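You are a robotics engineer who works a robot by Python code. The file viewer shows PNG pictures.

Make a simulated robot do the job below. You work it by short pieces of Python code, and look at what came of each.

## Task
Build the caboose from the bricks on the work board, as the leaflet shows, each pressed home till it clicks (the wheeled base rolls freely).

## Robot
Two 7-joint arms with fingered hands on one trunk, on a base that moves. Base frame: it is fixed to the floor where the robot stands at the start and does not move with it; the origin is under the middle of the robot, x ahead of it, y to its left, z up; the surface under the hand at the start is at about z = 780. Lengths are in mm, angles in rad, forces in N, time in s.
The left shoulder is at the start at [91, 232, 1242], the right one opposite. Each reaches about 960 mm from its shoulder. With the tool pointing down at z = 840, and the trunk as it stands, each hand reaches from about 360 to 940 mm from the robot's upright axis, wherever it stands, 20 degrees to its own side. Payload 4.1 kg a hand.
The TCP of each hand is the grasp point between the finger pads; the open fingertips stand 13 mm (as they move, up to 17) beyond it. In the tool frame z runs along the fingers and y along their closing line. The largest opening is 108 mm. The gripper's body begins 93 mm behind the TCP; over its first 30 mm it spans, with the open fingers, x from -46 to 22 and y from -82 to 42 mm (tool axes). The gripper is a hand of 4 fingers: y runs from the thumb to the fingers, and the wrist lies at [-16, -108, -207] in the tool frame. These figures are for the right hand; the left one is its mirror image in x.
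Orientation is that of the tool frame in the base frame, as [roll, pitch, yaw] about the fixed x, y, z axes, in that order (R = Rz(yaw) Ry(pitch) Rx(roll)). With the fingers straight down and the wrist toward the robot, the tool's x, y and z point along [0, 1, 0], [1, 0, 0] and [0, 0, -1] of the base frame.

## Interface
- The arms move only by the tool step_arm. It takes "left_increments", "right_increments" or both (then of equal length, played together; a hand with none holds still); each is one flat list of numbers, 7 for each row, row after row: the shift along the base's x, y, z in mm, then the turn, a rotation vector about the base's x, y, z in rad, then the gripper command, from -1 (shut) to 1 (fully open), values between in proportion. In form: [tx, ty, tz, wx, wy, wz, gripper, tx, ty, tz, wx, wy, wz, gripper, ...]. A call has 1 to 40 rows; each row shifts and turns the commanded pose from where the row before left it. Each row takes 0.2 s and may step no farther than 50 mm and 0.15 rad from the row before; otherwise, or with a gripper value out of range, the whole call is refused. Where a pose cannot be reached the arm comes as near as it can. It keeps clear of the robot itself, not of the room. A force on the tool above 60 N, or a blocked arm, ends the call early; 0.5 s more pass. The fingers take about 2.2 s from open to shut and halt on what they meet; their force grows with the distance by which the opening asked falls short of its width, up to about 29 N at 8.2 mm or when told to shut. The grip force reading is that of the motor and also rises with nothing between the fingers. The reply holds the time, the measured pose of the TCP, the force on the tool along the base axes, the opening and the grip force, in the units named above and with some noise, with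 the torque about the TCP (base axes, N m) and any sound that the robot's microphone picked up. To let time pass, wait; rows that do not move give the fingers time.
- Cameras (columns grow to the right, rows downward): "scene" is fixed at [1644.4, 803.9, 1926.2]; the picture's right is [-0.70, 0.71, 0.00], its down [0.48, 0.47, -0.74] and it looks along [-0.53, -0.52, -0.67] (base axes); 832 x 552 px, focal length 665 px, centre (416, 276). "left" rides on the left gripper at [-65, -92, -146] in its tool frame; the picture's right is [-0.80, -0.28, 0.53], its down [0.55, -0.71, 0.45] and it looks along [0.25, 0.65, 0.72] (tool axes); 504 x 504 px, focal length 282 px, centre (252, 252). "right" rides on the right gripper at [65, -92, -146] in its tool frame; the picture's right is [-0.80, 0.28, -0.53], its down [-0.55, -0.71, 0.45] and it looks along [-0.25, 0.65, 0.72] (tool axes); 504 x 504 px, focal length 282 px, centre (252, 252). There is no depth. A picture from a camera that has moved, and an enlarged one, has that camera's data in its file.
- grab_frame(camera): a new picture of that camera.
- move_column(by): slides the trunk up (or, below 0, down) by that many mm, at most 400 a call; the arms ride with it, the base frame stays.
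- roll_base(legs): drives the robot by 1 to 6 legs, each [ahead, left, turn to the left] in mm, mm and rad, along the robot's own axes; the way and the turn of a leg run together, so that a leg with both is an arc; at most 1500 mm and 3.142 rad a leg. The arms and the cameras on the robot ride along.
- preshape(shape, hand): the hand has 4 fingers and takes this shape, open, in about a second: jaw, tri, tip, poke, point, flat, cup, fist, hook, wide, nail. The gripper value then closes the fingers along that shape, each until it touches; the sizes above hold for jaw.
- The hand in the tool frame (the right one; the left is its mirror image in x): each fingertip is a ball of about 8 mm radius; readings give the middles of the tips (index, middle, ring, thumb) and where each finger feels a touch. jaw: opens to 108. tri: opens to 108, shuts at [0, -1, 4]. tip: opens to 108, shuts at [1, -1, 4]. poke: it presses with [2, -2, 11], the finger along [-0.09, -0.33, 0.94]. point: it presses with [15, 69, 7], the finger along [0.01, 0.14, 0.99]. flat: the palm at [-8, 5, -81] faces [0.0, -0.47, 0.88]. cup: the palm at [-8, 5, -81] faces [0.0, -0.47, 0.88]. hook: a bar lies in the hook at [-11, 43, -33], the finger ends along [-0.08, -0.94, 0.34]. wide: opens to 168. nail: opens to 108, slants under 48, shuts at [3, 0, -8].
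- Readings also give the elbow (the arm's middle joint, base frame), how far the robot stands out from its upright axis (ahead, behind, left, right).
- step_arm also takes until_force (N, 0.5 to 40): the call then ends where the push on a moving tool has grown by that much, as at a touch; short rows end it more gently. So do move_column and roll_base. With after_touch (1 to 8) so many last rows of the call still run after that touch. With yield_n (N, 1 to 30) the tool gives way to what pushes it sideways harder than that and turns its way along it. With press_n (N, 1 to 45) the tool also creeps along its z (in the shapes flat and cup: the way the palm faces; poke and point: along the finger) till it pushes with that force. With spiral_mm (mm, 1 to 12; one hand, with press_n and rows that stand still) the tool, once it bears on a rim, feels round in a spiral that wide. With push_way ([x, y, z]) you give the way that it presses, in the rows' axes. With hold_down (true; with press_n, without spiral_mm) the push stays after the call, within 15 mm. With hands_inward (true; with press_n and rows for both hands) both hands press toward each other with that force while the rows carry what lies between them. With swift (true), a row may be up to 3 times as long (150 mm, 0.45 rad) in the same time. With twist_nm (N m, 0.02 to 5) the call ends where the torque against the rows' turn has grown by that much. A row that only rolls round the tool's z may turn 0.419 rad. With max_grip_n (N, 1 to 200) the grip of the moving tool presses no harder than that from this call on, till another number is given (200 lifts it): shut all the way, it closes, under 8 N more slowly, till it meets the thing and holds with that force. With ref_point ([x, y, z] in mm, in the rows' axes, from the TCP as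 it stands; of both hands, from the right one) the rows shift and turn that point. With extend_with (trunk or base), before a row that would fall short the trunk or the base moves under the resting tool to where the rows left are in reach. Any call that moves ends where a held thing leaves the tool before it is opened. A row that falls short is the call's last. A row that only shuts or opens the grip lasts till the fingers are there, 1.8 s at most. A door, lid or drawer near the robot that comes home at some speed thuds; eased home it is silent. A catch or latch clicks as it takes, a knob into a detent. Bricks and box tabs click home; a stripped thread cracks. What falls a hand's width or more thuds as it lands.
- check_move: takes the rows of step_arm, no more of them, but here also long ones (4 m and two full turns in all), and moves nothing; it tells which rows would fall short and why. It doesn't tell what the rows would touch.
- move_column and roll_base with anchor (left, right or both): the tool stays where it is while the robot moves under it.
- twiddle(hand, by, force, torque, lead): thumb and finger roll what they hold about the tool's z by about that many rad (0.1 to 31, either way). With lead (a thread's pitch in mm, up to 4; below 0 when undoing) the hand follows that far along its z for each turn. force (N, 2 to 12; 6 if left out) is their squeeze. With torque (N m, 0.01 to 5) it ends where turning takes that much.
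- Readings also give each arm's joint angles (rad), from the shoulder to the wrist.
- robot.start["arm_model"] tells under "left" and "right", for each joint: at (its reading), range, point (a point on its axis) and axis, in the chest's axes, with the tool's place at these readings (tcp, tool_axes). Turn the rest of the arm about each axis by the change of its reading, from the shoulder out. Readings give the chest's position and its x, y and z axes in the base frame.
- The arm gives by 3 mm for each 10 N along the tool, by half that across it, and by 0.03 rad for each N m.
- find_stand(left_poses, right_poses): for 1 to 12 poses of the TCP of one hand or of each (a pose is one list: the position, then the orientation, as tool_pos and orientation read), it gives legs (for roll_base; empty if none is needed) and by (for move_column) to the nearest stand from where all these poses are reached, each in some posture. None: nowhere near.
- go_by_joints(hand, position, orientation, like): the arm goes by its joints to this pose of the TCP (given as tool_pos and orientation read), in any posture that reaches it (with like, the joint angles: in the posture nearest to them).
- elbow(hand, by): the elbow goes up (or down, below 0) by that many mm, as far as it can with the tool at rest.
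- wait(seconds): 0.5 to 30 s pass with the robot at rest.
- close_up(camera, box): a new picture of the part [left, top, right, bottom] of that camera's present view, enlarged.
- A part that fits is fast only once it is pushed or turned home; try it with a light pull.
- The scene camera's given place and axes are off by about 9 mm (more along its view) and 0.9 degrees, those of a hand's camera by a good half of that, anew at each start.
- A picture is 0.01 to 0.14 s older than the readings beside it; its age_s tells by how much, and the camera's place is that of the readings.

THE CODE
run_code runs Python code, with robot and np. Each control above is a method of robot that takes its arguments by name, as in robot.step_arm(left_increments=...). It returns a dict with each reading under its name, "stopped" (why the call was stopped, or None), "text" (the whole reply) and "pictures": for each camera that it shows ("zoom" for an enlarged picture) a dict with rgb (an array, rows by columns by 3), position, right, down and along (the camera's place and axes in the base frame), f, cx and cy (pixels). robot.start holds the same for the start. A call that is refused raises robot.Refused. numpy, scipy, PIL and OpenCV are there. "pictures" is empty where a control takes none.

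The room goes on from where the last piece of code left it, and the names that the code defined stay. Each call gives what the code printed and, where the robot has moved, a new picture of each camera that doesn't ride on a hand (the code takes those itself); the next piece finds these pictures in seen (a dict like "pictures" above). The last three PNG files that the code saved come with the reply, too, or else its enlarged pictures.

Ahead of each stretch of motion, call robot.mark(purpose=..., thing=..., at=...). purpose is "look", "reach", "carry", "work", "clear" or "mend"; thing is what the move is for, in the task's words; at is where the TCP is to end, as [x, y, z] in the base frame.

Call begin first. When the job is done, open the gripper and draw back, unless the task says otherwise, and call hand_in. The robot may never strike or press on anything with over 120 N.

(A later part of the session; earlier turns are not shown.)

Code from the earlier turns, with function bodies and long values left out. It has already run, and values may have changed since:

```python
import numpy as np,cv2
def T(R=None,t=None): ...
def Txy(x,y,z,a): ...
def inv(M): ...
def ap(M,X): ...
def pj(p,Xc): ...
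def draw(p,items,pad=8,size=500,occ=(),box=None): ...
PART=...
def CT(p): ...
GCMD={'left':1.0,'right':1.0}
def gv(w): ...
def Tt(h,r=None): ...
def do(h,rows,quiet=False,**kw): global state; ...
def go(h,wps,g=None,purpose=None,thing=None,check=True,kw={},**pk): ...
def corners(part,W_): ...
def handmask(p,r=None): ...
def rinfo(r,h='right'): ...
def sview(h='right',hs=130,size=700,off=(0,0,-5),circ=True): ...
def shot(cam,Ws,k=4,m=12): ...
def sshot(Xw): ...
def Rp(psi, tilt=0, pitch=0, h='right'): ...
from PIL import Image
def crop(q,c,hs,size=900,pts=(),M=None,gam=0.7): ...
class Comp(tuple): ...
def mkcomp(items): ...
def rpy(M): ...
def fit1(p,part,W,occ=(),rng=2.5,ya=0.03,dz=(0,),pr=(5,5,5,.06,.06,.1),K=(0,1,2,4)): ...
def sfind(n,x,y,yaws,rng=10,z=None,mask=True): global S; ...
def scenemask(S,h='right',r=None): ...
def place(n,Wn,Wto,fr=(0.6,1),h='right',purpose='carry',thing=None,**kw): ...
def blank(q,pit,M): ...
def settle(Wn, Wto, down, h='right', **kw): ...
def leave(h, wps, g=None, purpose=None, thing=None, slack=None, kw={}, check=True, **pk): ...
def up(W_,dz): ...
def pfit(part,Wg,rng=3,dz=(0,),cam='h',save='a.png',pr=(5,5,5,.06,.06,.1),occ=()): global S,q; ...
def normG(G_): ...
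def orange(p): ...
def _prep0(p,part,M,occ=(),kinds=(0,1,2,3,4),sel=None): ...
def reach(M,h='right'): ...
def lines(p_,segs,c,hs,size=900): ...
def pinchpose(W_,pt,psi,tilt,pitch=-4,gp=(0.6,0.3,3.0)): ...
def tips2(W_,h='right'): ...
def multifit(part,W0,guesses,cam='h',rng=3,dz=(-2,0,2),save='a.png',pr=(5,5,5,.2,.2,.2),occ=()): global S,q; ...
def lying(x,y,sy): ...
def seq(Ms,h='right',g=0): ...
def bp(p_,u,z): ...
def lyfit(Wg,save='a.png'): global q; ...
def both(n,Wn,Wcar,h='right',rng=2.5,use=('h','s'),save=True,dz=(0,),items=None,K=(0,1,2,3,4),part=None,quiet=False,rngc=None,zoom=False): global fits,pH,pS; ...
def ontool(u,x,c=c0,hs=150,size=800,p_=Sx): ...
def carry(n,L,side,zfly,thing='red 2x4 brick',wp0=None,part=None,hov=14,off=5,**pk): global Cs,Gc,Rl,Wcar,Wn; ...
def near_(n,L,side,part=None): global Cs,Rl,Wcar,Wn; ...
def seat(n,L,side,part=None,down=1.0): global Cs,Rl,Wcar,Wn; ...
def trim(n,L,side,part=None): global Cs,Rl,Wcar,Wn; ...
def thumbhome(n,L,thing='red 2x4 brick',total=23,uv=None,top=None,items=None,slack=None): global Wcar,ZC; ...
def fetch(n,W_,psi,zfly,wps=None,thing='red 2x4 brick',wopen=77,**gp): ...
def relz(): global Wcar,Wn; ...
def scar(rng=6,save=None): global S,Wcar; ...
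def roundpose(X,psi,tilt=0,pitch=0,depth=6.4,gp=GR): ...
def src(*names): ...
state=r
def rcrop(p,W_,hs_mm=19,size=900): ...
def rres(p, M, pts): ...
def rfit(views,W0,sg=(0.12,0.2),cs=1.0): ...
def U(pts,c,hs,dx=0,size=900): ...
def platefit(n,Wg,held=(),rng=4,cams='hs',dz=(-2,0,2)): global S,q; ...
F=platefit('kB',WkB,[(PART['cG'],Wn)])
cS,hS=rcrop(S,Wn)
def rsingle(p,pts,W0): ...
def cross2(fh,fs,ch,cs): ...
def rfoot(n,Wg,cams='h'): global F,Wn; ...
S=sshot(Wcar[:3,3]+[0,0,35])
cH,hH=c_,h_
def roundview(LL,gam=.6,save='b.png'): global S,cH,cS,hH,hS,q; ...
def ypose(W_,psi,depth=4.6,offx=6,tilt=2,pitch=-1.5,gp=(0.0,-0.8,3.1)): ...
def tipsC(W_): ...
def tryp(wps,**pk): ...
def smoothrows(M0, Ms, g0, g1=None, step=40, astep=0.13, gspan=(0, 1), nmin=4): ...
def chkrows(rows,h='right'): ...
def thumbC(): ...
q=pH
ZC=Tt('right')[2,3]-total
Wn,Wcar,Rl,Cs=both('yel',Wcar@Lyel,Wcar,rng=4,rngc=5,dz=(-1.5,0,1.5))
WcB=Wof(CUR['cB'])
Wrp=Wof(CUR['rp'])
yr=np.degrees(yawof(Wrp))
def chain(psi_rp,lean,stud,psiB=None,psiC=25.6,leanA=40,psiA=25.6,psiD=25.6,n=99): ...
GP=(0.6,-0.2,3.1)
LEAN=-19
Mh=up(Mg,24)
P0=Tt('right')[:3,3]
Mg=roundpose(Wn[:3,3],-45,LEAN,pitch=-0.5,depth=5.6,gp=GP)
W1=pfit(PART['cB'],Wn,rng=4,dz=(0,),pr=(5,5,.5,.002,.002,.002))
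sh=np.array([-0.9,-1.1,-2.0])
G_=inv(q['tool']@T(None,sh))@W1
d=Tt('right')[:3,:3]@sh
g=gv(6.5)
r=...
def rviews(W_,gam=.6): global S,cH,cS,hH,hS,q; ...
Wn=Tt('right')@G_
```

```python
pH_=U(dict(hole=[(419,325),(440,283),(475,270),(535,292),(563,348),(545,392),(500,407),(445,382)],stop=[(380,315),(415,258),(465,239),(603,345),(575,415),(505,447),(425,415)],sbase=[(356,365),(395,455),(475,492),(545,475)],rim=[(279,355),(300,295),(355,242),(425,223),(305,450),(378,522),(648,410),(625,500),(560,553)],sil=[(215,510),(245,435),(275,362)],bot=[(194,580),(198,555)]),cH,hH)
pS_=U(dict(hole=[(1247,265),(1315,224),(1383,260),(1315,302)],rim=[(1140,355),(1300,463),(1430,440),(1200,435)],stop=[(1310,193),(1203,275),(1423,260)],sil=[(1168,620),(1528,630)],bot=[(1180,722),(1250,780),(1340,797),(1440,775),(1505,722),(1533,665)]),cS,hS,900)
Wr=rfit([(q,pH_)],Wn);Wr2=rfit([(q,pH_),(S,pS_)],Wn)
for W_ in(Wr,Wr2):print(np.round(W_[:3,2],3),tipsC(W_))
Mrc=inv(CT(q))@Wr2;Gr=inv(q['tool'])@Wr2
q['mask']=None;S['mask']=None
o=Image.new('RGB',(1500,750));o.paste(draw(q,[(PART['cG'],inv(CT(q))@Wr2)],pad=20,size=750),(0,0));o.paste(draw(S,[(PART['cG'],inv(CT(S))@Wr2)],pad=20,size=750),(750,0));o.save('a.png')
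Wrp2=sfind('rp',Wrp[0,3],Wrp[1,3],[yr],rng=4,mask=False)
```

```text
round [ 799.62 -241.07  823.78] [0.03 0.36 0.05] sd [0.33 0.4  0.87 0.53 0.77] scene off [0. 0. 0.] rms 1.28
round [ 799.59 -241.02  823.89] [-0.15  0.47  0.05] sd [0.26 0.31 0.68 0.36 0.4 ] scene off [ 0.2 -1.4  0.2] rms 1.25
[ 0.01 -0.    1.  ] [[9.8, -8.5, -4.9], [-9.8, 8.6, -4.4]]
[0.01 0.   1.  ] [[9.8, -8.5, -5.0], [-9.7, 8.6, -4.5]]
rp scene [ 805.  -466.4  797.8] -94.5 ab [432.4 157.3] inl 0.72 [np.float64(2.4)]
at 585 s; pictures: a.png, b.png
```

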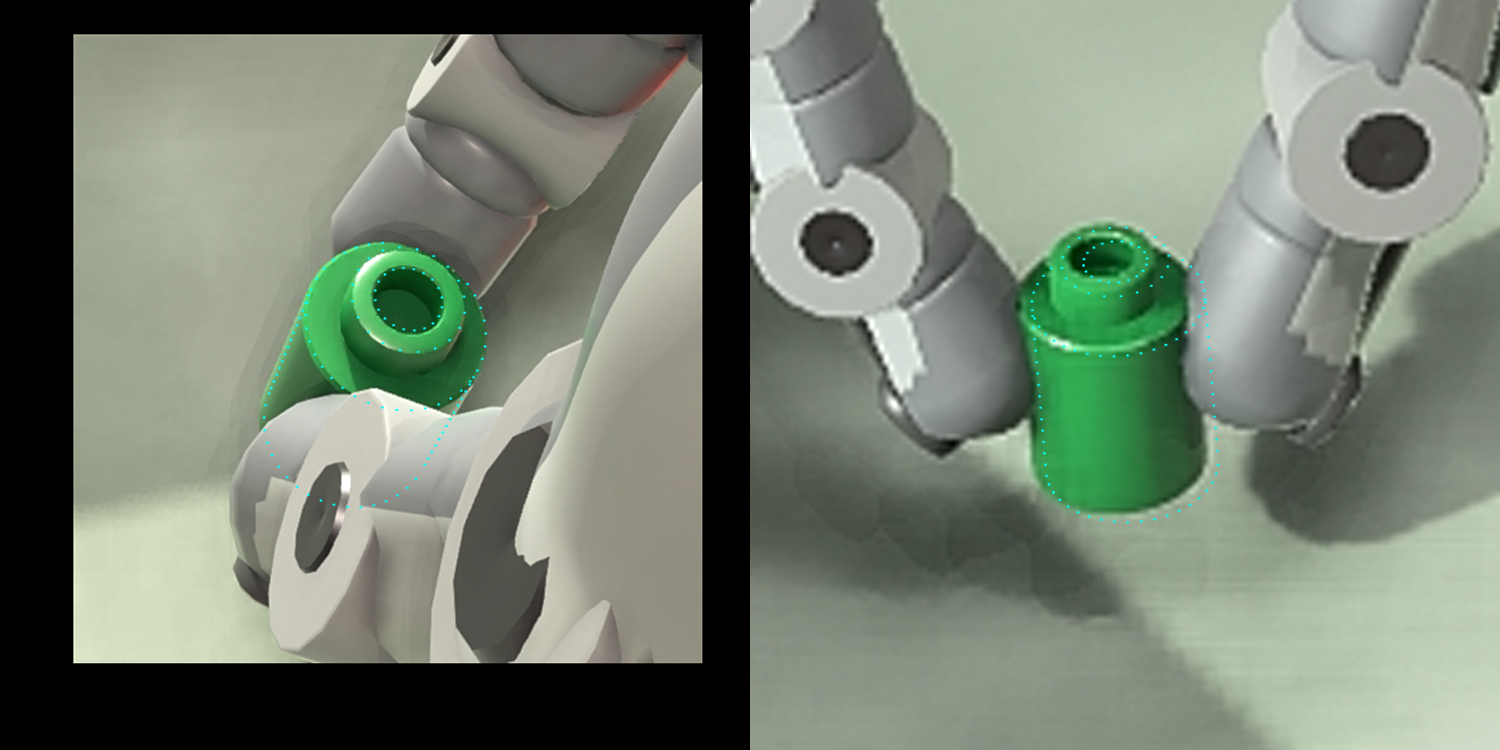

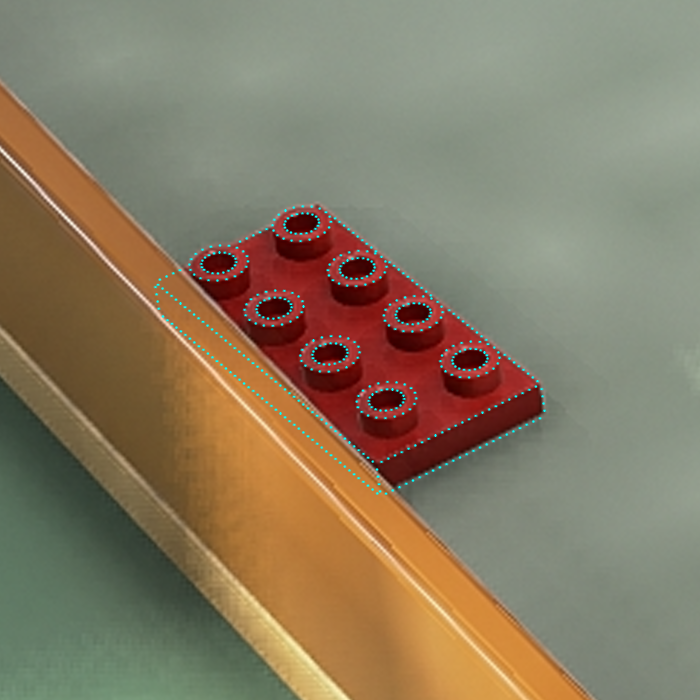

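```python
Lh=Txy(-8,-8,19.2,0)
Xs=ap(Wrp,[-8,-8,19.2+4.4+7])
R_=Rp(-49.6,LEAN,-0.9);M1=T(R_,Xs-R_@Gr[:3,3]);P0=Tt('right')[:3,3]
print('round axis',np.round((M1@Gr)[:3,2],3))
r=go('right',[[798,-275,850],[M1[0,3]-2,M1[1,3]+20,850],M1],None,'carry','green round brick',rad=25,rspan=(0.1,0.8));rinfo(r);print(r['right_joint angles'])
bias=np.zeros(3)
f=rfoot('rp',Wrp,cams='h')
sview('right',110,circ=False).save('b.png')
```

```text
round axis [0.01 0.   1.  ]
t=587.3 right pos [ 795.2 -460.1  824.5] ori [3.129, -0.328, 0.703] F [-1.5, 0.5, -0.1] Tq [0.02, 0.02, -0.01] w 12.5 gf 14.1 | stop: None ['stops so far: 1, the hardest at 68 N']
   err [-1.3  -1.49 -1.54] [ 0.57  5.18 -6.22] rows 8
['right_fingertips: [[1.3, 13.0, 3.5], [-8.2, -1.7, -62.8], [-27.1, -5.0, -71.3], [0.1, -12.6, 3.5]]', 'right_touch: [[1.1, 8.3, 4.2], -, -, [0.1, -8.0, 2.5]]']
[1.119, 1.358, -1.895, 1.606, 0.49, -0.747, 2.562]
h n 200 inl 0.79 [ 803.2 -466.5  797.7] [ -0.08  -0.17 -94.64]
foot [-6.64 -6.45  9.92] axis [0.   0.01 1.  ]
at 587 s; pictures: scene, a.png, b.png
```

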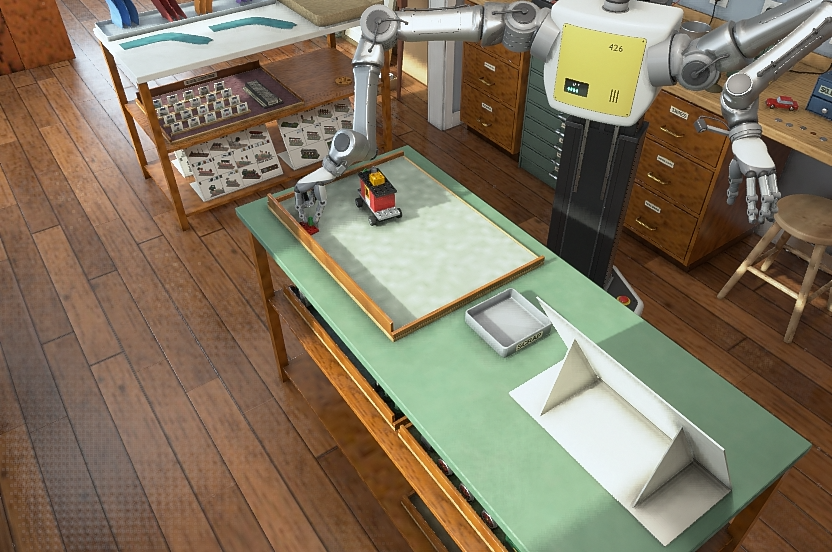

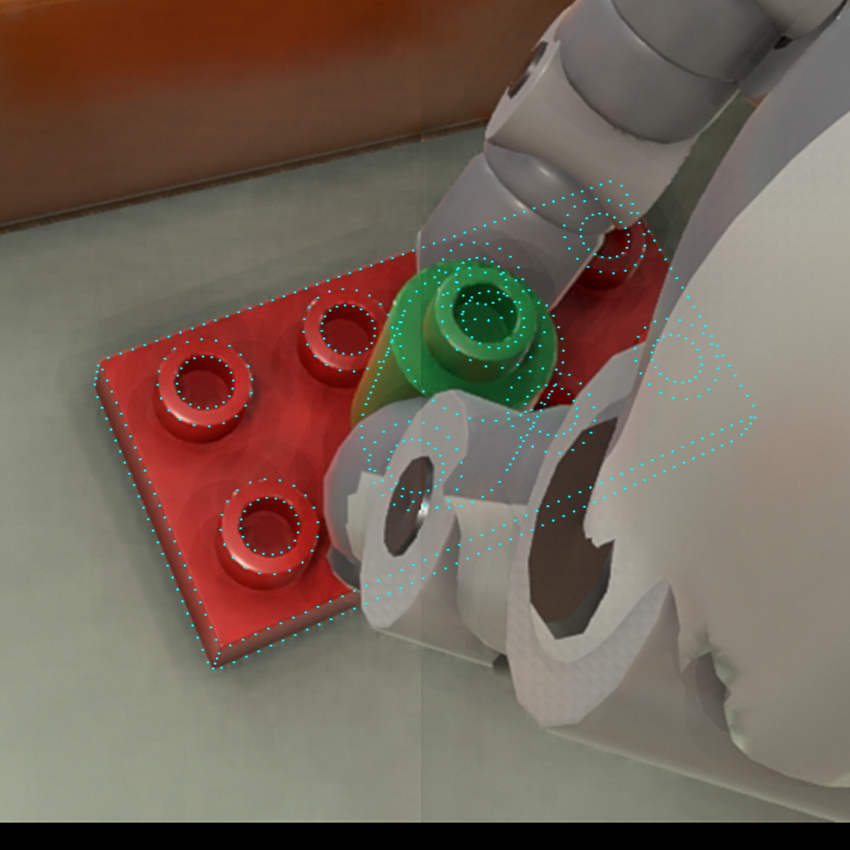

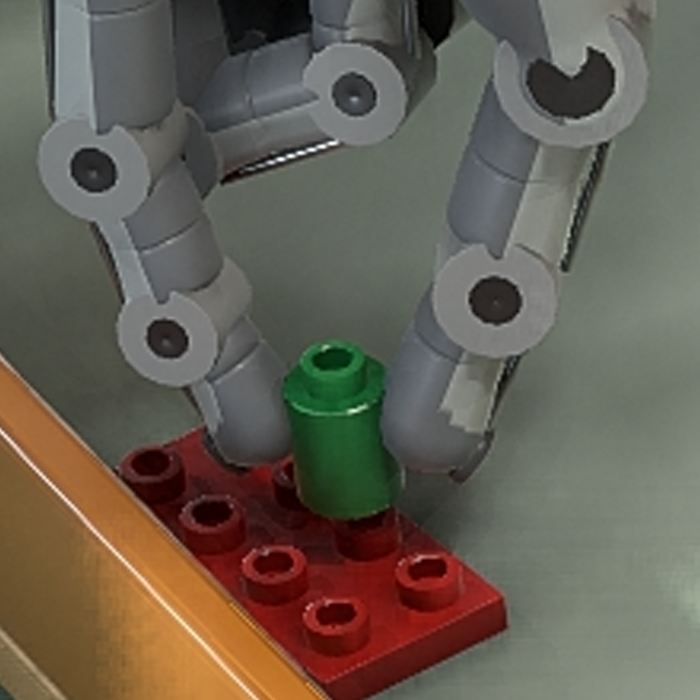

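```python
def gpts(p,W_,kinds=('sil','bot','rim')):
    # outline points of the green round that lie near its modelled outline
    im=p['rgb'].astype(float);gs=(im[...,1]-np.maximum(im[...,0],im[...,2]))/(im[...,1]+12)
    M=inv(CT(p))@W_;c=pj(p,ap(M,[0,0,-8]));k=p['f']/ap(M,[0,0,-8])[2]
    m=(cv2.GaussianBlur(gs,(0,0),0.8)>0.24).astype(np.uint8);yy,xx=np.mgrid[:m.shape[0],:m.shape[1]];m[np.hypot(xx-c[0],yy-c[1])>19*k]=0
    cs=max(cv2.findContours(m,cv2.RETR_EXTERNAL,cv2.CHAIN_APPROX_NONE)[0],key=len)[:,0,:]+0.5
    return cs,k
def outline(p,W_):
    M=inv(CT(p))@W_;P=np.array([[r_*np.cos(a),r_*np.sin(a),z] for r_,z in((7.85,-19.0),(7.85,-0.3),(4.7,4.3)) for a in np.linspace(0,2*np.pi,72,endpoint=False)]);uv=pj(p,ap(M,P))
    body=cv2.convexHull(uv[:144].astype(np.float32));P2=np.array([[4.7*np.cos(a),4.7*np.sin(a),z] for z in(0,4.3) for a in np.linspace(0,2*np.pi,48,endpoint=False)]);st=cv2.convexHull(pj(p,ap(M,P2)).astype(np.float32))
    return body,st
def gres(p,W_,cs,k):
    b,s=outline(p,W_);return np.array([max(cv2.pointPolygonTest(b,(float(u[0]),float(u[1])),True),cv2.pointPolygonTest(s,(float(u[0]),float(u[1])),True))-0.5 for u in cs])/k
def gshift(p,W0,step=3):
    cs,k=gpts(p,W0);cs=cs[::step];C=CT(p);d=(W0[:3,3]-C[:3,3]);d/=np.linalg.norm(d);e1=np.cross(d,[0,0,1]);e1/=np.linalg.norm(e1);e2=np.cross(d,e1)
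    def cost(x):
        r_=gres(p,T(None,e1*x[0]+e2*x[1])@W0,cs,k);return np.sum(np.where(r_>0,np.minimum(r_,0.35)**2,np.minimum(-r_,0.6)**2))
    best=min(((cost((a,b)),a,b) for a in np.arange(-3.5,3.6,.5) for b in np.arange(-3.5,3.6,.5)));best=min(((cost((a,b)),a,b) for a in best[1]+np.arange(-.4,.41,.1) for b in best[2]+np.arange(-.4,.41,.1)))
    W_=T(None,e1*best[1]+e2*best[2])@W0;r_=gres(p,W_,cs,k);print('  green shift',np.round(best[1:],2),'inl',round(np.mean(abs(r_)<0.25),2));return W_
def gfoot(n,Wg,part=None,items=None,cams='hs',rng=3,z=None):
    # foot of the held green round in the frame of a part (or the car), from both cameras
    global q,S,Wn,Wh_,Mrc
    pt=part or PART[n];its=pt.items if isinstance(pt,Comp) else [(pt,np.eye(4))]
    q=shot('right',[corners(p_,Wg@L_) for p_,L_ in its]+[corners(PART['cB'],Tt('right')@Gr)],m=12);handmask(q);Wn=gshift(q,CT(q)@Mrc)
    fh_=fit1(blank(q,[(PART['cB'],np.eye(4))],inv(CT(q))@Wn),pt,Wg,rng=rng,dz=(-1.5,0,1.5),pr=(5,5,3,.01,.01,.1));Wh_=CT(q)@fh_['M'];fh=ap(inv(Wh_)@Wn,[0,0,-19.2]);ims=[(q,Wh_,Wn)];ff=fh
    print('  hand',np.round(fh,2),'inl',round(fh_['inl'],2),'axis',np.round((inv(Wh_)@Wn)[:3,2],3))
    if 's' in cams:
        S=sshot(Wn[:3,3]*.6+Wg[:3,3]*.4);S['refdepth']=ap(inv(CT(S)),Wn[:3,3])[2]+8;scenemask(S);Ws=gshift(S,Wn,1)
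        fs_=fit1(blank(S,[(PART['cB'],np.eye(4))],inv(CT(S))@Ws),pt,Wh_,rng=rng+1,pr=(5,5,1,.004,.004,.02));Wp=CT(S)@fs_['M'];fs=ap(inv(Wp)@Ws,[0,0,-19.2]);ims.append((S,Wp,Ws))
        ff=cross2(fh,fs,(inv(Wh_)@CT(q))[:3,3],(inv(Wp)@CT(S))[:3,3]);print('  scene',np.round(fs,2),'inl',round(fs_['inl'],2),'fused',np.round(ff,2))
    o=Image.new('RGB',(800*len(ims),800))
    for i,(p_,A,B) in enumerate(ims):
        p3=dict(p_);p3['mask']=None;c_,h_=rcrop(p_,B,hs_mm=42);l,t=c_-h_
        o.paste(draw(p3,[(pt,inv(CT(p_))@A),(PART['cB'],inv(CT(p_))@B)],pad=10,size=800),(800*i,0))
    o.save('a.png');return ff
ff=gfoot('rp',F['h'])
```

```text
green shift [-0.1  0.3] inl 0.53
  hand [-6.9  -6.54  9.75] inl 0.8 axis [0.   0.01 1.  ]
  green shift [-0.5 -0.6] inl 0.32
  scene [-6.34 -7.9  10.29] inl 0.64 fused [-7.49 -7.09 11.23]
at 587 s; pictures: a.png
```

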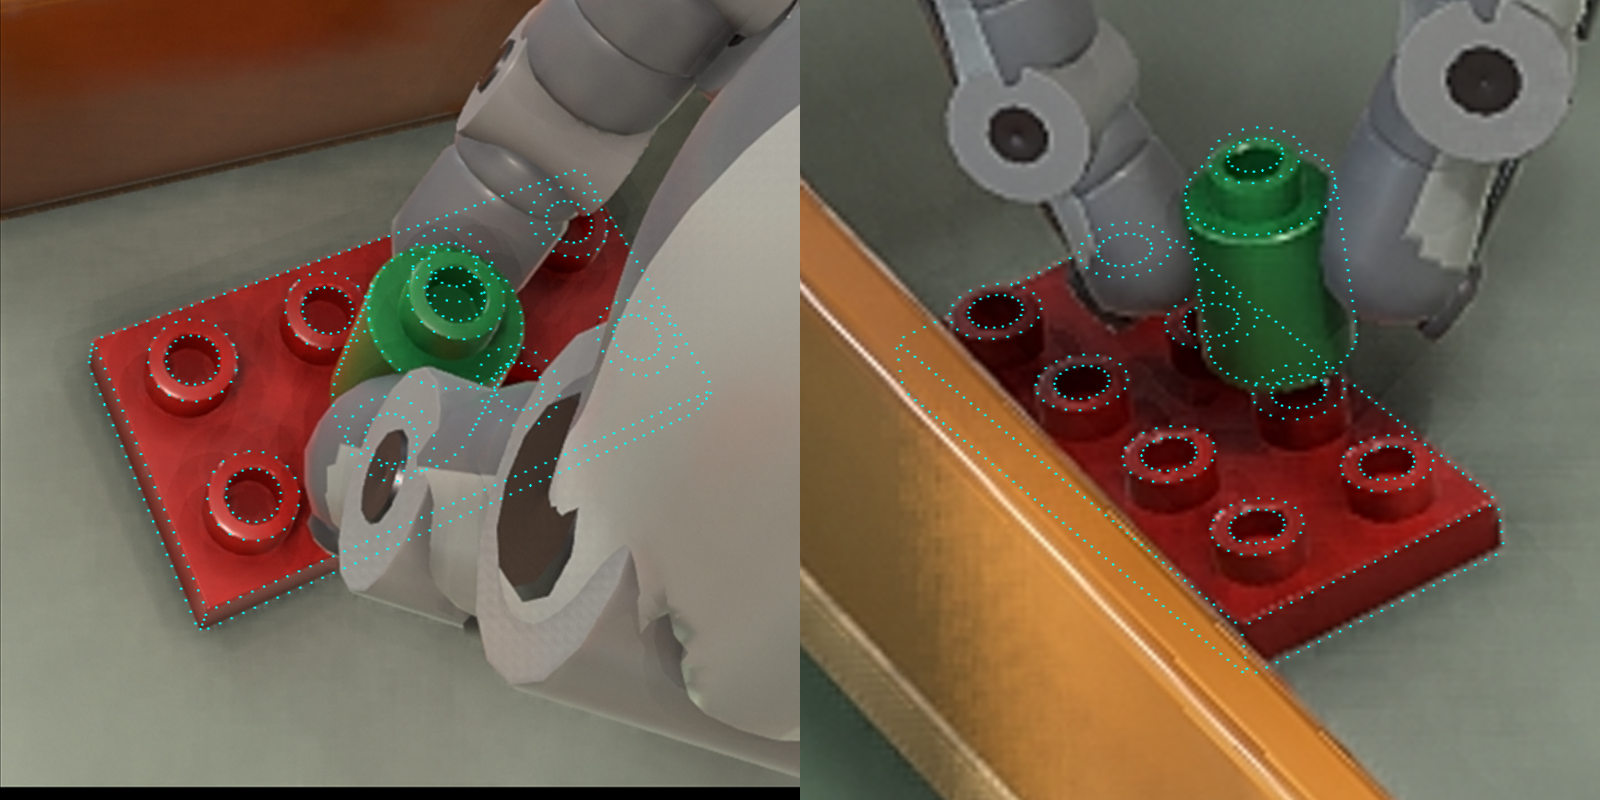

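```python
f0=np.array([-7.1,-6.8,10.2]);d=Wh_[:3,:3]@(np.array([-8,-8,6.2])-f0);g=GCMD['right']
robot.mark(purpose='work',thing='green round brick on the red plate',at=[float(v) for v in Tt('right')[:3,3]+d-[0,0,6]])
r=do('right',[list(d*k)+[0,0,0,g] for k in (.55,.35,.1)]);rinfo(r)
ff=gfoot('rp',Wh_)
```

```text
t=588.4 right pos [ 795.  -455.2  821.3] ori [3.13, -0.328, 0.702] F [1.0, 0.2, -0.2] Tq [0.01, 0.01, -0.02] w 12.8 gf 13.5 | stop: None ['stops so far: 1, the hardest at 68 N']
['right_fingertips: [[1.3, 13.0, 3.5], [-8.2, -1.7, -62.8], [-27.1, -5.0, -71.3], [0.1, -12.6, 3.5]]', 'right_touch: [[1.4, 8.2, 4.7], -, -, [0.6, -7.1, 2.5]]']
  green shift [-0.1  0.3] inl 0.53
  hand [-9.41 -8.44  6.67] inl 0.82 axis [0.   0.01 1.  ]
  green shift [ 0.8 -0.6] inl 0.32
  scene [-8.99 -9.61  7.17] inl 0.64 fused [-9.93 -8.93  7.95]
at 588 s; pictures: scene, a.png
```

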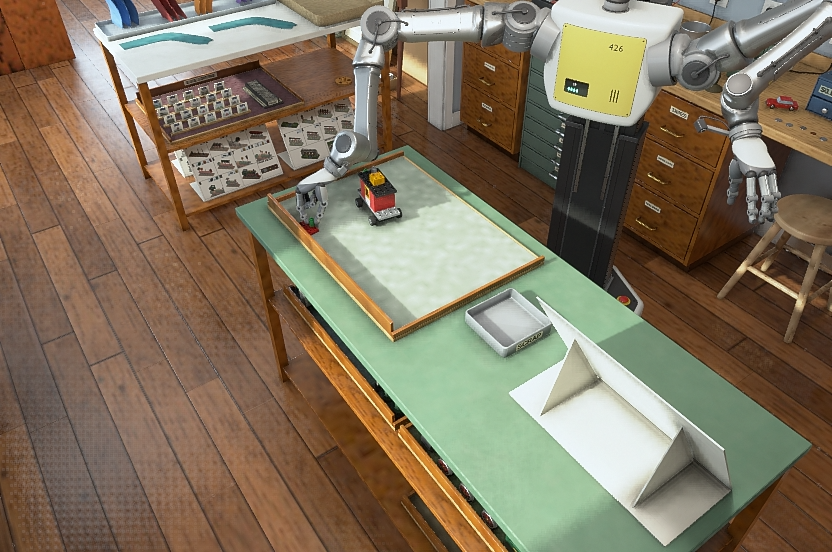

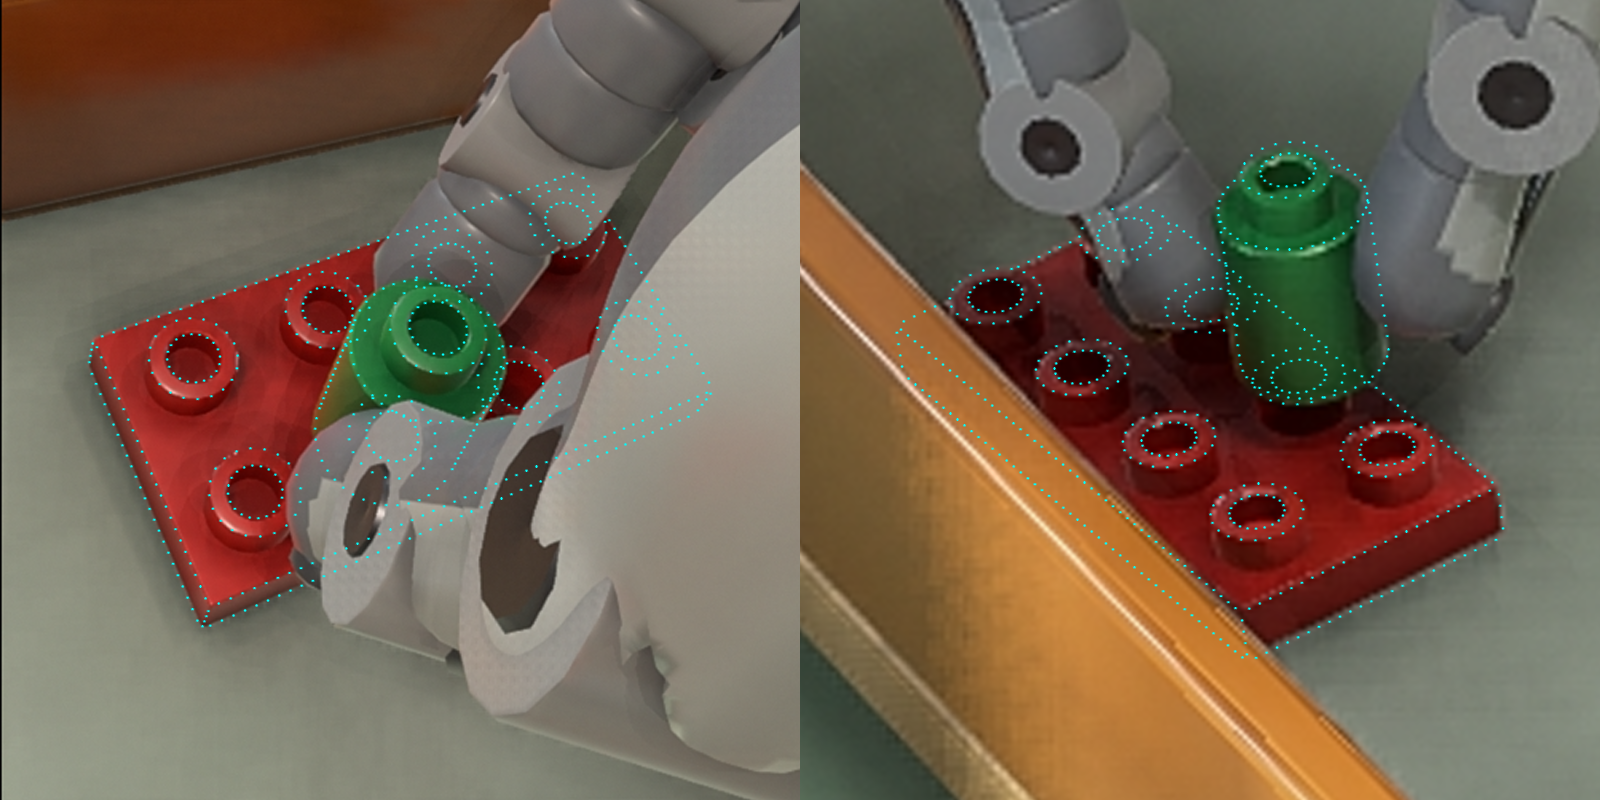

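```python
d=Wh_[:3,:3]@np.array([0.8,0.35,-1.2]);g=GCMD['right']
r=do('right',[list(d*k)+[0,0,0,g] for k in (.6,.4)]);rinfo(r)
ff=gfoot('rp',Wh_)
```

```text
t=589.3 right pos [ 796.4 -458.7  820.1] ori [3.13, -0.328, 0.702] F [1.3, 0.4, -0.5] Tq [0.0, 0.02, -0.01] w 13.3 gf 14.5 | stop: None ['stops so far: 1, the hardest at 68 N']
['right_fingertips: [[1.3, 13.0, 3.5], [-8.2, -1.7, -62.8], [-27.1, -5.0, -71.3], [-0.3, -12.6, 2.4]]', 'right_touch: [[0.3, 8.2, 3.6], -, -, [1.5, -6.5, 2.7]]']
  green shift [-0.1  0.2] inl 0.54
  hand [-8.2  -7.79  4.72] inl 0.83 axis [0.01 0.01 1.  ]
  green shift [-0.5 -0.3] inl 0.26
  scene [-8.28 -8.27  5.02] inl 0.63 fused [-8.46 -8.03  5.25]
at 589 s; pictures: scene, a.png
```

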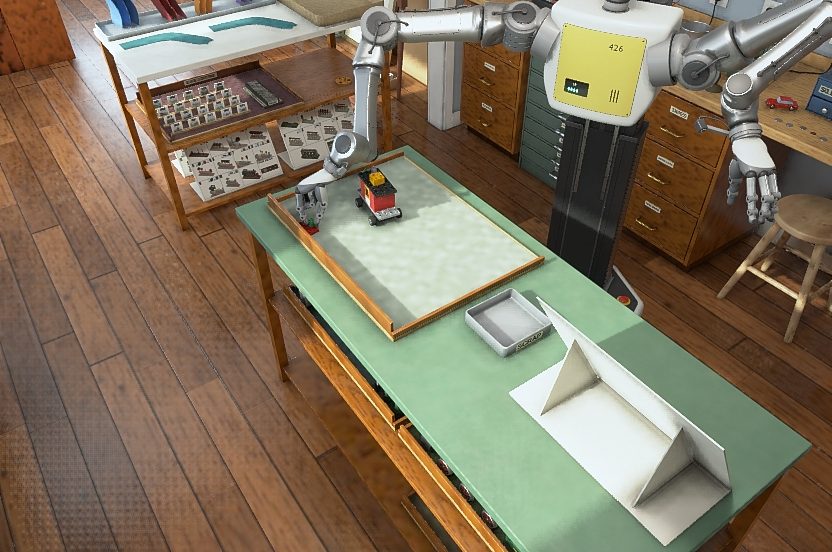

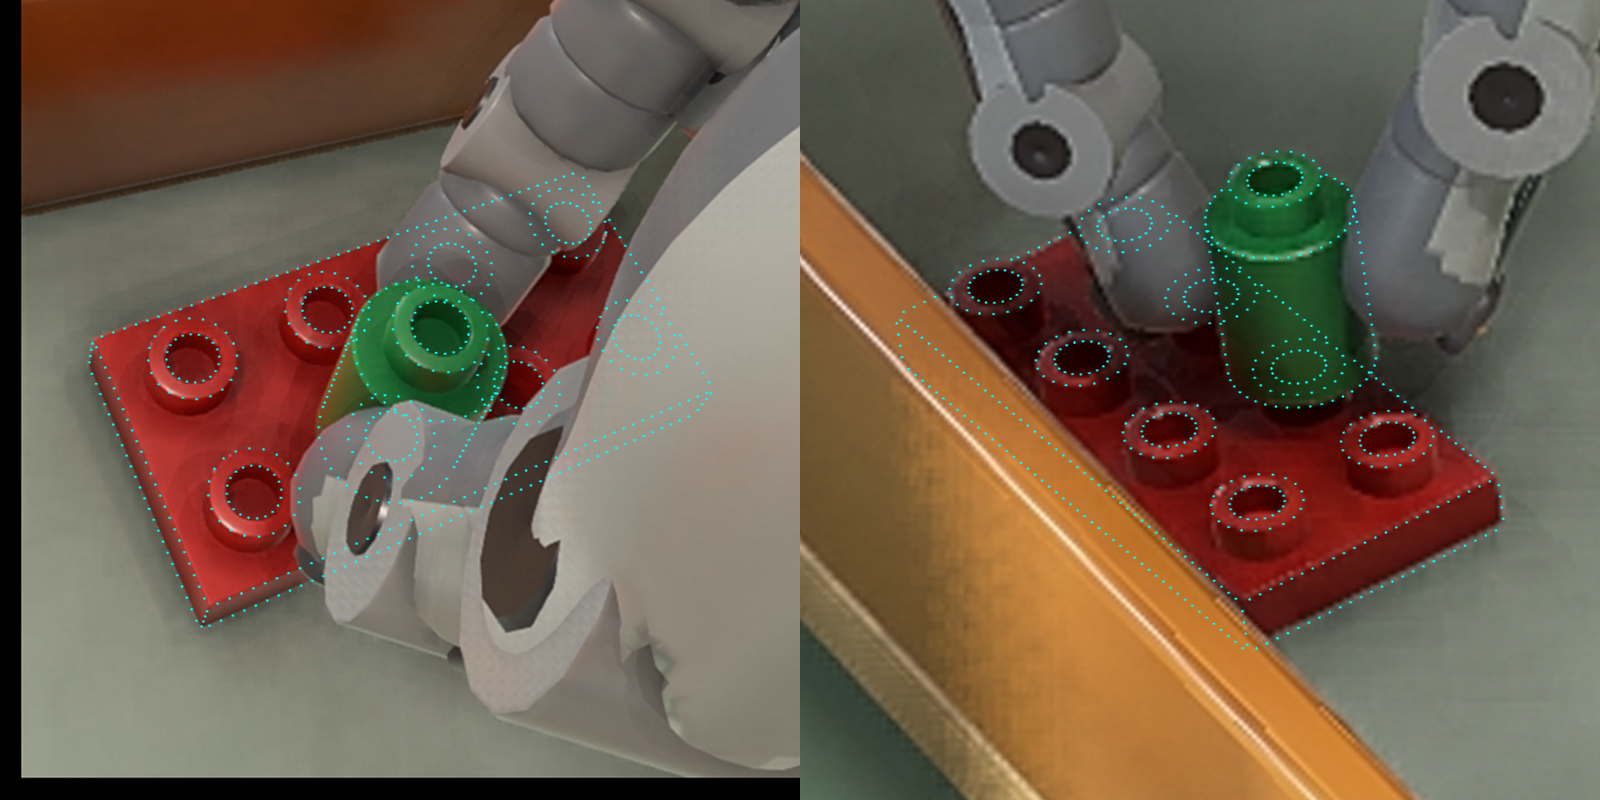

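```python
g=GCMD['right']
r=do('right',[[0,0,-z,0,0,0,g] for z in(1.5,2,2,1.5)]);rinfo(r)
ff=gfoot('rp',Wh_)
```

```text
t=590.6 right pos [ 794.2 -458.3  813.9] ori [3.129, -0.328, 0.703] F [0.3, -0.2, 4.0] Tq [0.03, -0.02, -0.01] w 12.8 gf 14.1 | stop: None ['heard: click', 'stops so far: 1, the hardest at 68 N']
['right_fingertips: [[1.3, 13.0, 3.5], [-8.2, -1.7, -62.8], [-27.1, -5.0, -71.3], [-0.5, -13.1, 2.4]]', 'right_touch: [[1.0, 7.5, 3.9], -, -, [0.8, -6.3, 3.1]]']
  green shift [-0.2 -0. ] inl 0.54
  hand [-7.9  -7.59 -0.41] inl 0.83 axis [0.01 0.01 1.  ]
  green shift [-0.9  0.4] inl 0.27
  scene [-7.23 -8.64 -0.72] inl 0.62 fused [-8.22 -7.9   0.24]
at 591 s; pictures: scene, a.png
```

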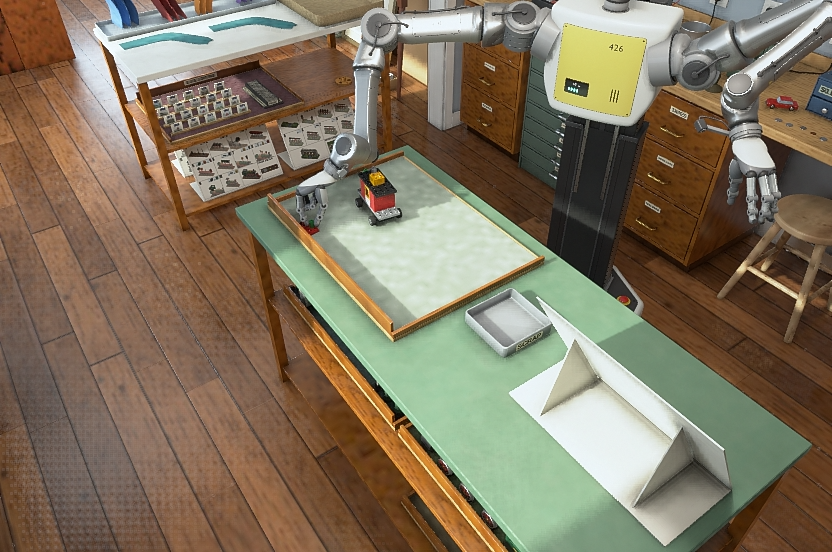

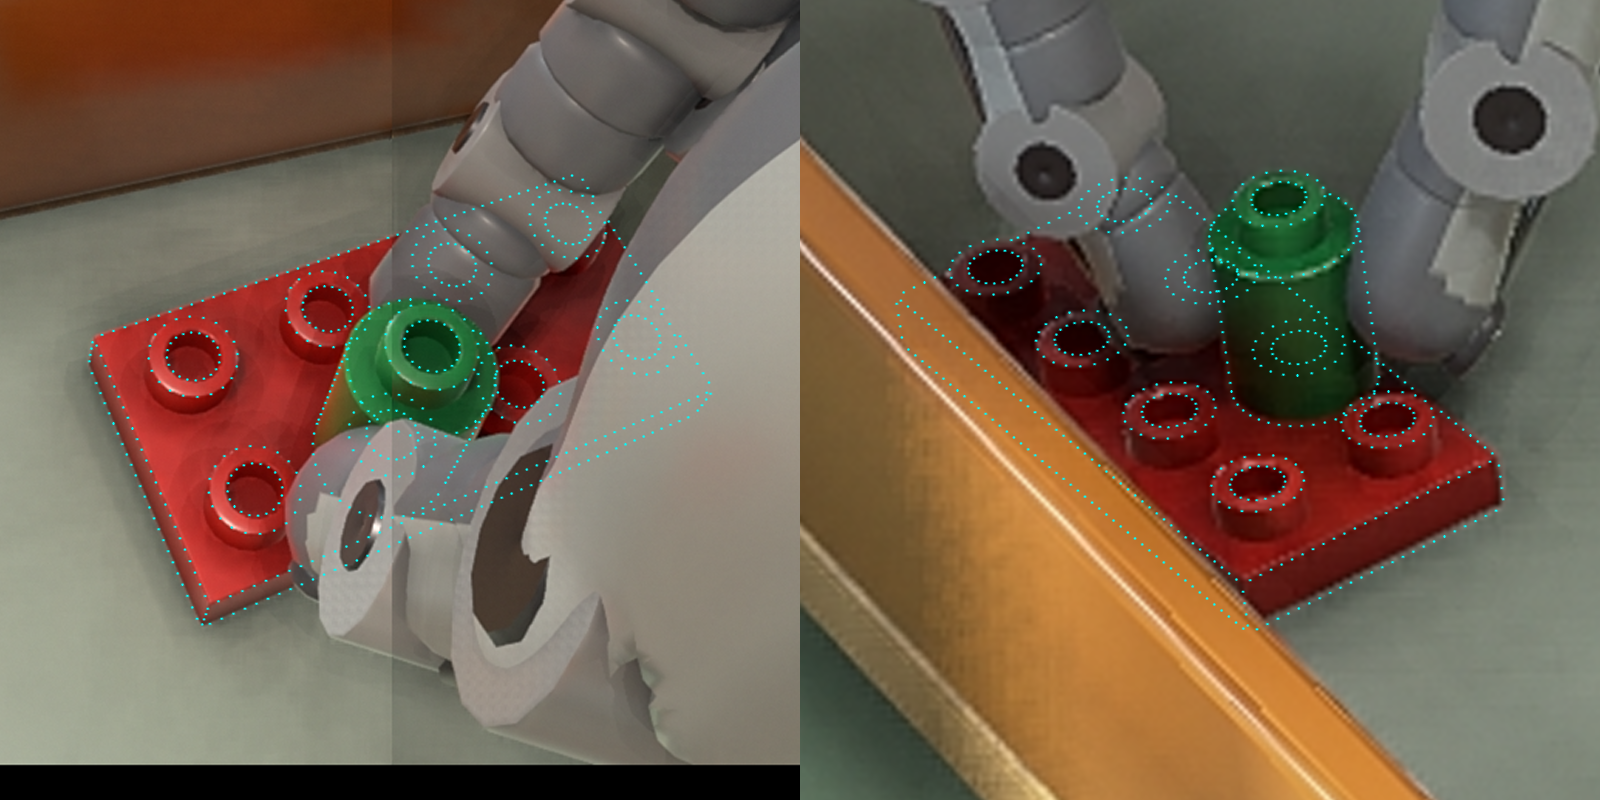

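```python
Gc=inv(q['tool'])@Wh_;rpc=mkcomp([(PART['rp'],np.eye(4)),(PART['cB'],Lh)]);L=Txy(0,0,96,0)
M1=Wcar@Txy(0,0,13,0)@L@inv(Gc);P0=Tt('right')[:3,3];print(M1[:3,3],rpy(M1))
r=go('right',[[P0[0]-2,P0[1],850],[765,-450,950],M1[:3,3]+[22,-9,22],M1],None,'carry','red 2x4 plate',rad=30,rspan=(0.2,0.85),step=36);rinfo(r);print(r['right_joint angles'])
Wn,Wcar,Rl,Cs=both('rp',Tt('right')@Gc,Wcar,rngc=4,rng=4,dz=(-2,0,2),part=rpc)
```

```text
[ 606.8  -373.96  949.09] [179.39 -19.35  25.59]
t=593.3 right pos [ 608.6 -374.3  948.8] ori [3.133, -0.339, 0.449] F [-1.3, 0.0, 0.5] Tq [0.01, 0.01, -0.01] w 12.7 gf 14.2 | stop: None ['stops so far: 1, the hardest at 68 N']
   err [ 1.8  -0.34 -0.29] [ 2.28 -0.35  3.1 ] rows 11
['right_fingertips: [[1.3, 13.0, 3.5], [-8.2, -1.7, -62.8], [-27.1, -5.0, -71.3], [-0.5, -13.1, 2.4]]', 'right_touch: [[1.4, 8.3, 4.9], -, -, [1.0, -6.1, 2.9]]']
[1.292, 1.6, -1.885, 2.457, 0.581, -1.477, 2.899]
h part n 247 inl 0.87 d [-0.4  0.7  0.7] [-0.4  0.3 -0.2]
h car  n 1310 inl 0.78 d [0.  0.4 0.5] [0.1 0.2 0.1]
s part n 414 inl 0.56 d [ 4.6 -1.6 -3.5] [-0.2  0.5  0.1]
s car  n 2458 inl 0.58 d [ 1.1 -0.4 -0.9] [-0.  -0.2 -0. ]
part in car [ -1.03   2.27 109.05] +- [0.28 0.25 0.3 ] rpy [-0.44  0.65  0.12] cost 0.8 car [ 613.  -383.3  823.7] -109.36
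at 593 s; pictures: scene, a.png
```

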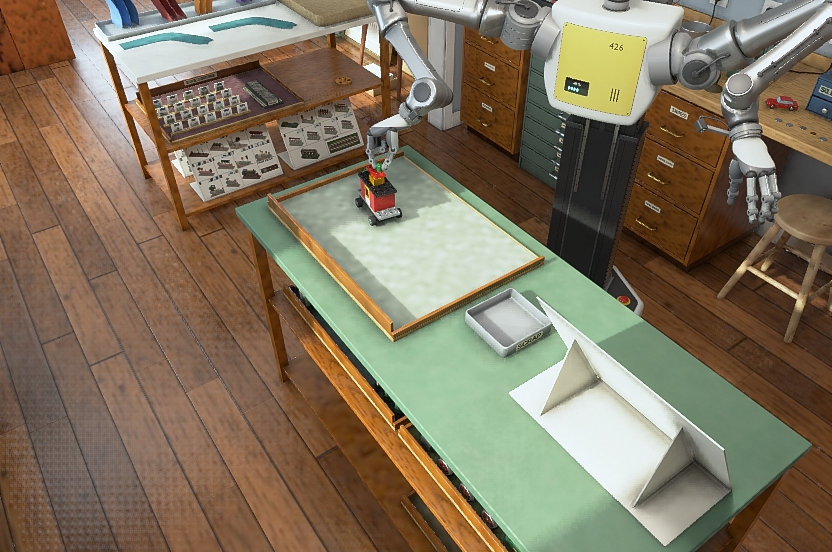

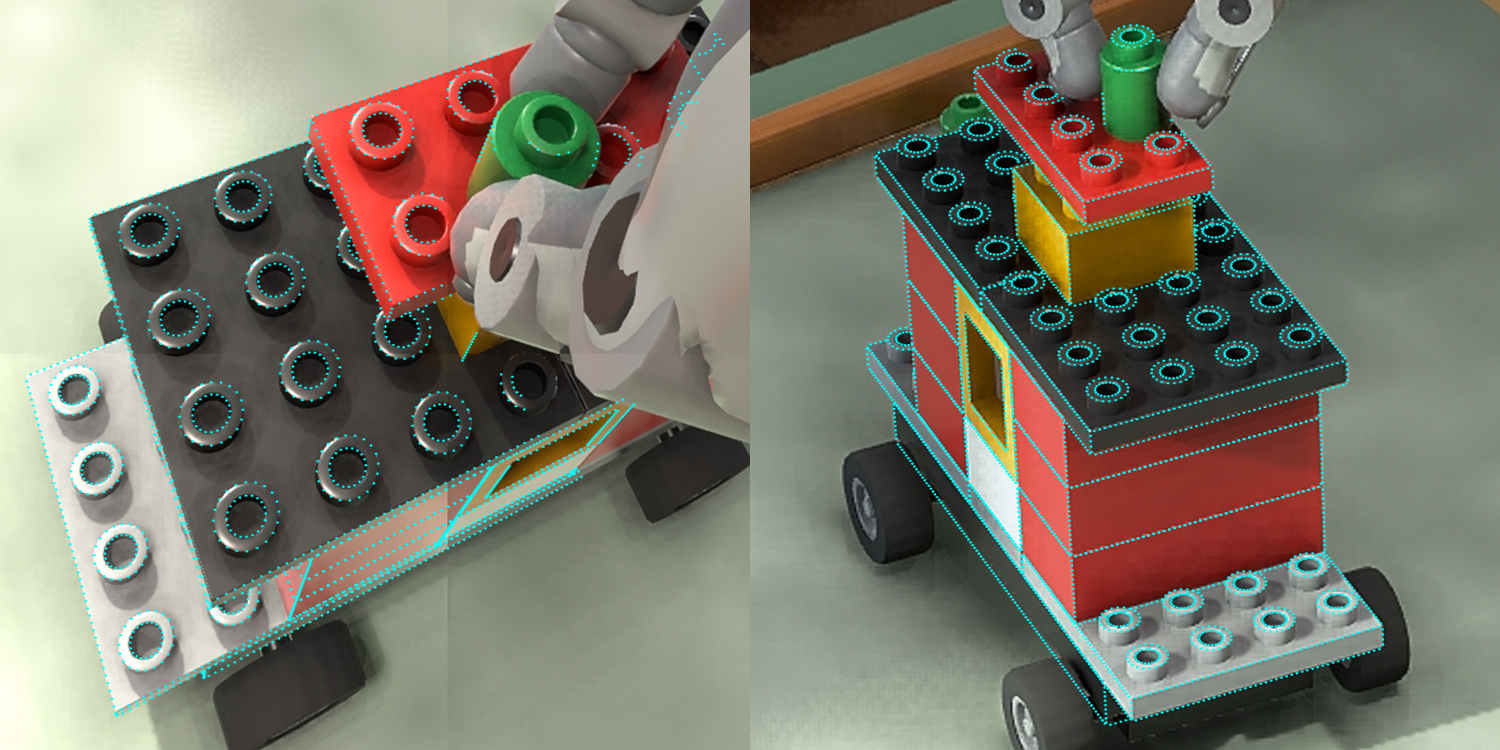

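```python
robot.mark(purpose='carry',thing='red 2x4 plate',at=[float(v) for v in Tt('right')[:3,3]-[2,0,13]])
Wn=place('rp',Wn,Wcar@Txy(-0.3,0.3,6.0,0)@L,fr=(0.5,0.85,1))
Wn,Wcar,Rl,Cs=both('rp',Wn,Wcar,rng=3.5,dz=(-2,0,2),part=rpc)
e=(inv(L)@Rl);print('error',np.round(e[:3,3],2),rpy(e),state['right_joint angles'])
```

```text
t=594.2 right pos [ 606.5 -373.8  940.7] ori [3.124, -0.339, 0.449] F [0.1, -0.3, 0.2] Tq [0.04, -0.02, -0.01] w 12.7 gf 14.6 | stop: None ['stops so far: 1, the hardest at 68 N']
['right_fingertips: [[1.3, 13.0, 3.5], [-8.2, -1.7, -62.8], [-27.1, -5.0, -71.3], [-0.5, -13.1, 2.4]]', 'right_touch: [[0.7, 7.8, 4.7], -, -, [1.2, -7.4, 3.2]]']
h part n 246 inl 0.87 d [-0.7 -0.3  0.2] [ 0.5 -0.3  0.3]
h car  n 1229 inl 0.79 d [-0.6 -0.7 -0.1] [-0.   0.1  0.1]
s part n 409 inl 0.6 d [ 6.2 -2.5 -4.3] [ 0.3 -0.   0.5]
s car  n 2394 inl 0.57 d [ 0.7 -0.4 -0.7] [ 0.  -0.1 -0. ]
part in car [ -1.05   0.44 101.51] +- [0.27 0.24 0.3 ] rpy [0.26 0.38 0.29] cost 0.7 car [ 612.8 -382.9  823.7] -109.36
error [-1.05  0.44  5.51] [0.26 0.38 0.29] [1.271, 1.583, -1.89, 2.454, 0.555, -1.485, 2.918]
at 594 s; pictures: scene, a.png
```

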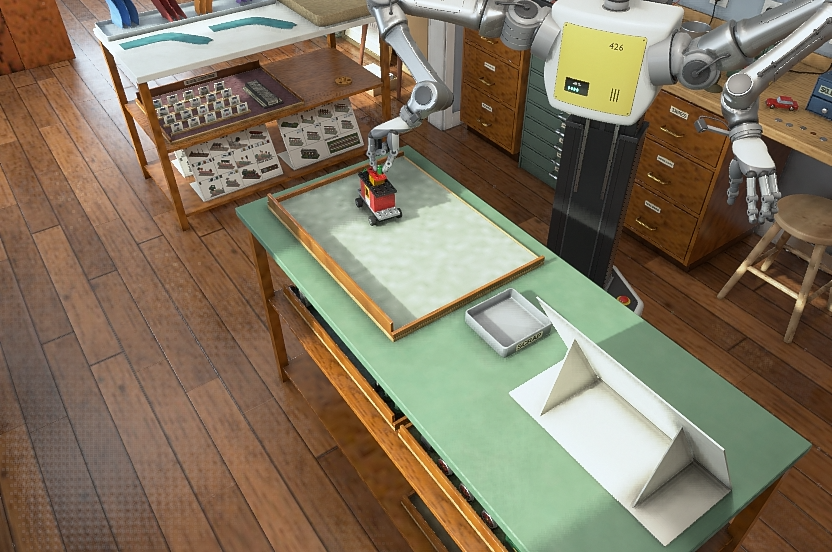

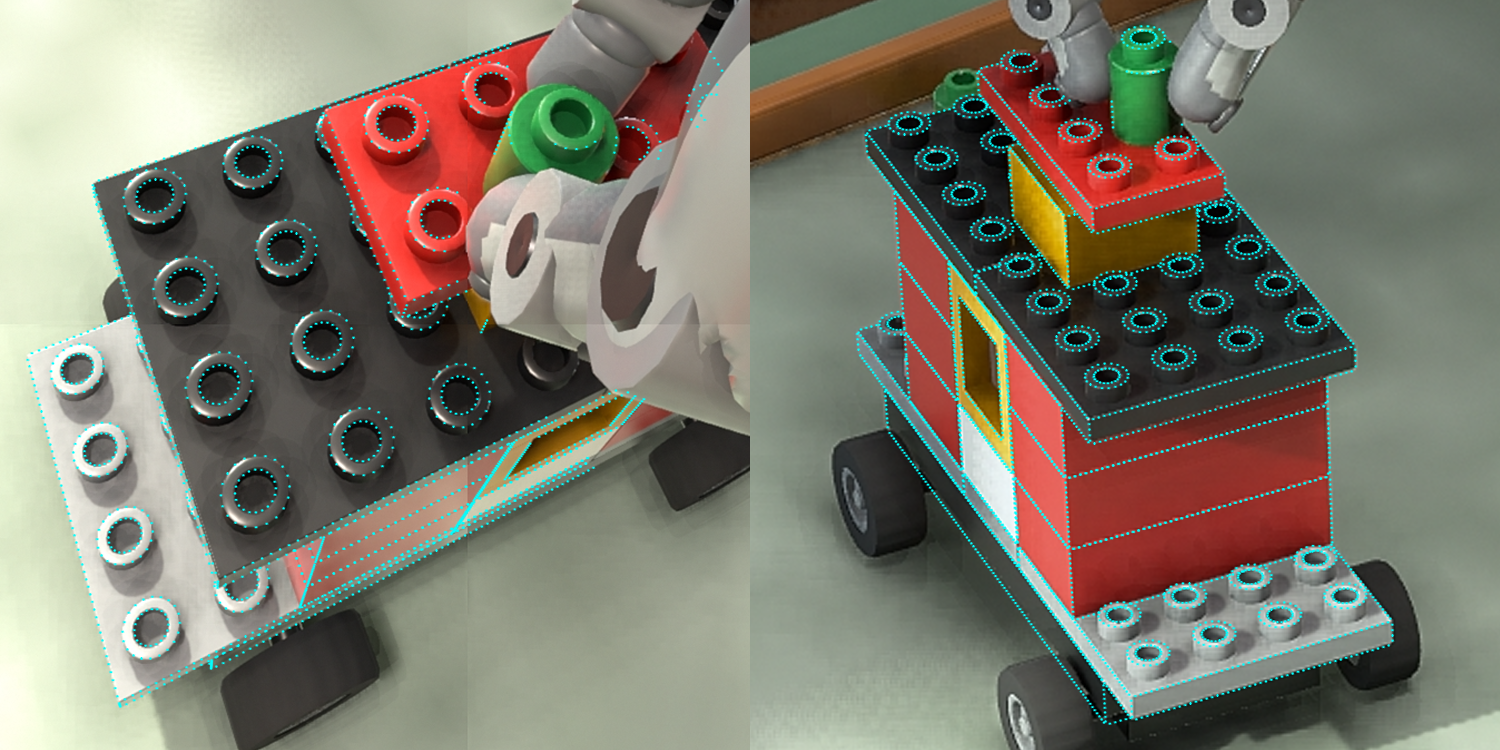

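```python
Wn=settle(Wn,Wcar@Txy(-0.35,0.15,0,0)@L,0.0)
Wn,Wcar,Rl,Cs=both('rp',up(Wn,0),Wcar,rng=3,dz=(-1.5,0,1.5),part=rpc)
e=(inv(L)@Rl);print('error',np.round(e[:3,3],2),rpy(e),tips2(Wn@Lh))
```

```text
t=595.2 right pos [ 605.8 -374.2  938.8] ori [3.112, -0.336, 0.445] F [1.7, -0.9, 8.2] Tq [0.0, -0.03, 0.01] w 12.8 gf 14.4 | stop: None ['stops so far: 1, the hardest at 68 N']
['right_fingertips: [[1.3, 13.0, 3.5], [-8.2, -1.7, -62.8], [-27.1, -5.0, -71.3], [-0.5, -13.1, 2.4]]', 'right_touch: [[1.0, 8.2, 4.1], -, -, [1.3, -7.0, 2.6]]']
h part n 243 inl 0.79 d [-0.3  0.8 -0.1] [ 0.5 -0.7  0.3]
h car  n 1275 inl 0.8 d [-1.4 -0.5 -0.5] [0.  0.1 0.2]
s part n 436 inl 0.58 d [ 8.  -1.8 -4.5] [-0.4 -0.3  0.2]
s car  n 2368 inl 0.58 d [ 1.  -0.1 -0.9] [ 0.  -0.1 -0. ]
part in car [  0.52   0.97 100.5 ] +- [0.27 0.25 0.3 ] rpy [ 0.33 -0.32 -0.09] cost 1.4 car [ 613.  -382.   823.7] -109.31
error [0.52 0.97 4.5 ] [ 0.33 -0.32 -0.09] [[10.2, 8.6, -7.1], [-7.0, -11.1, -7.2]]
at 595 s; pictures: scene, a.png
```

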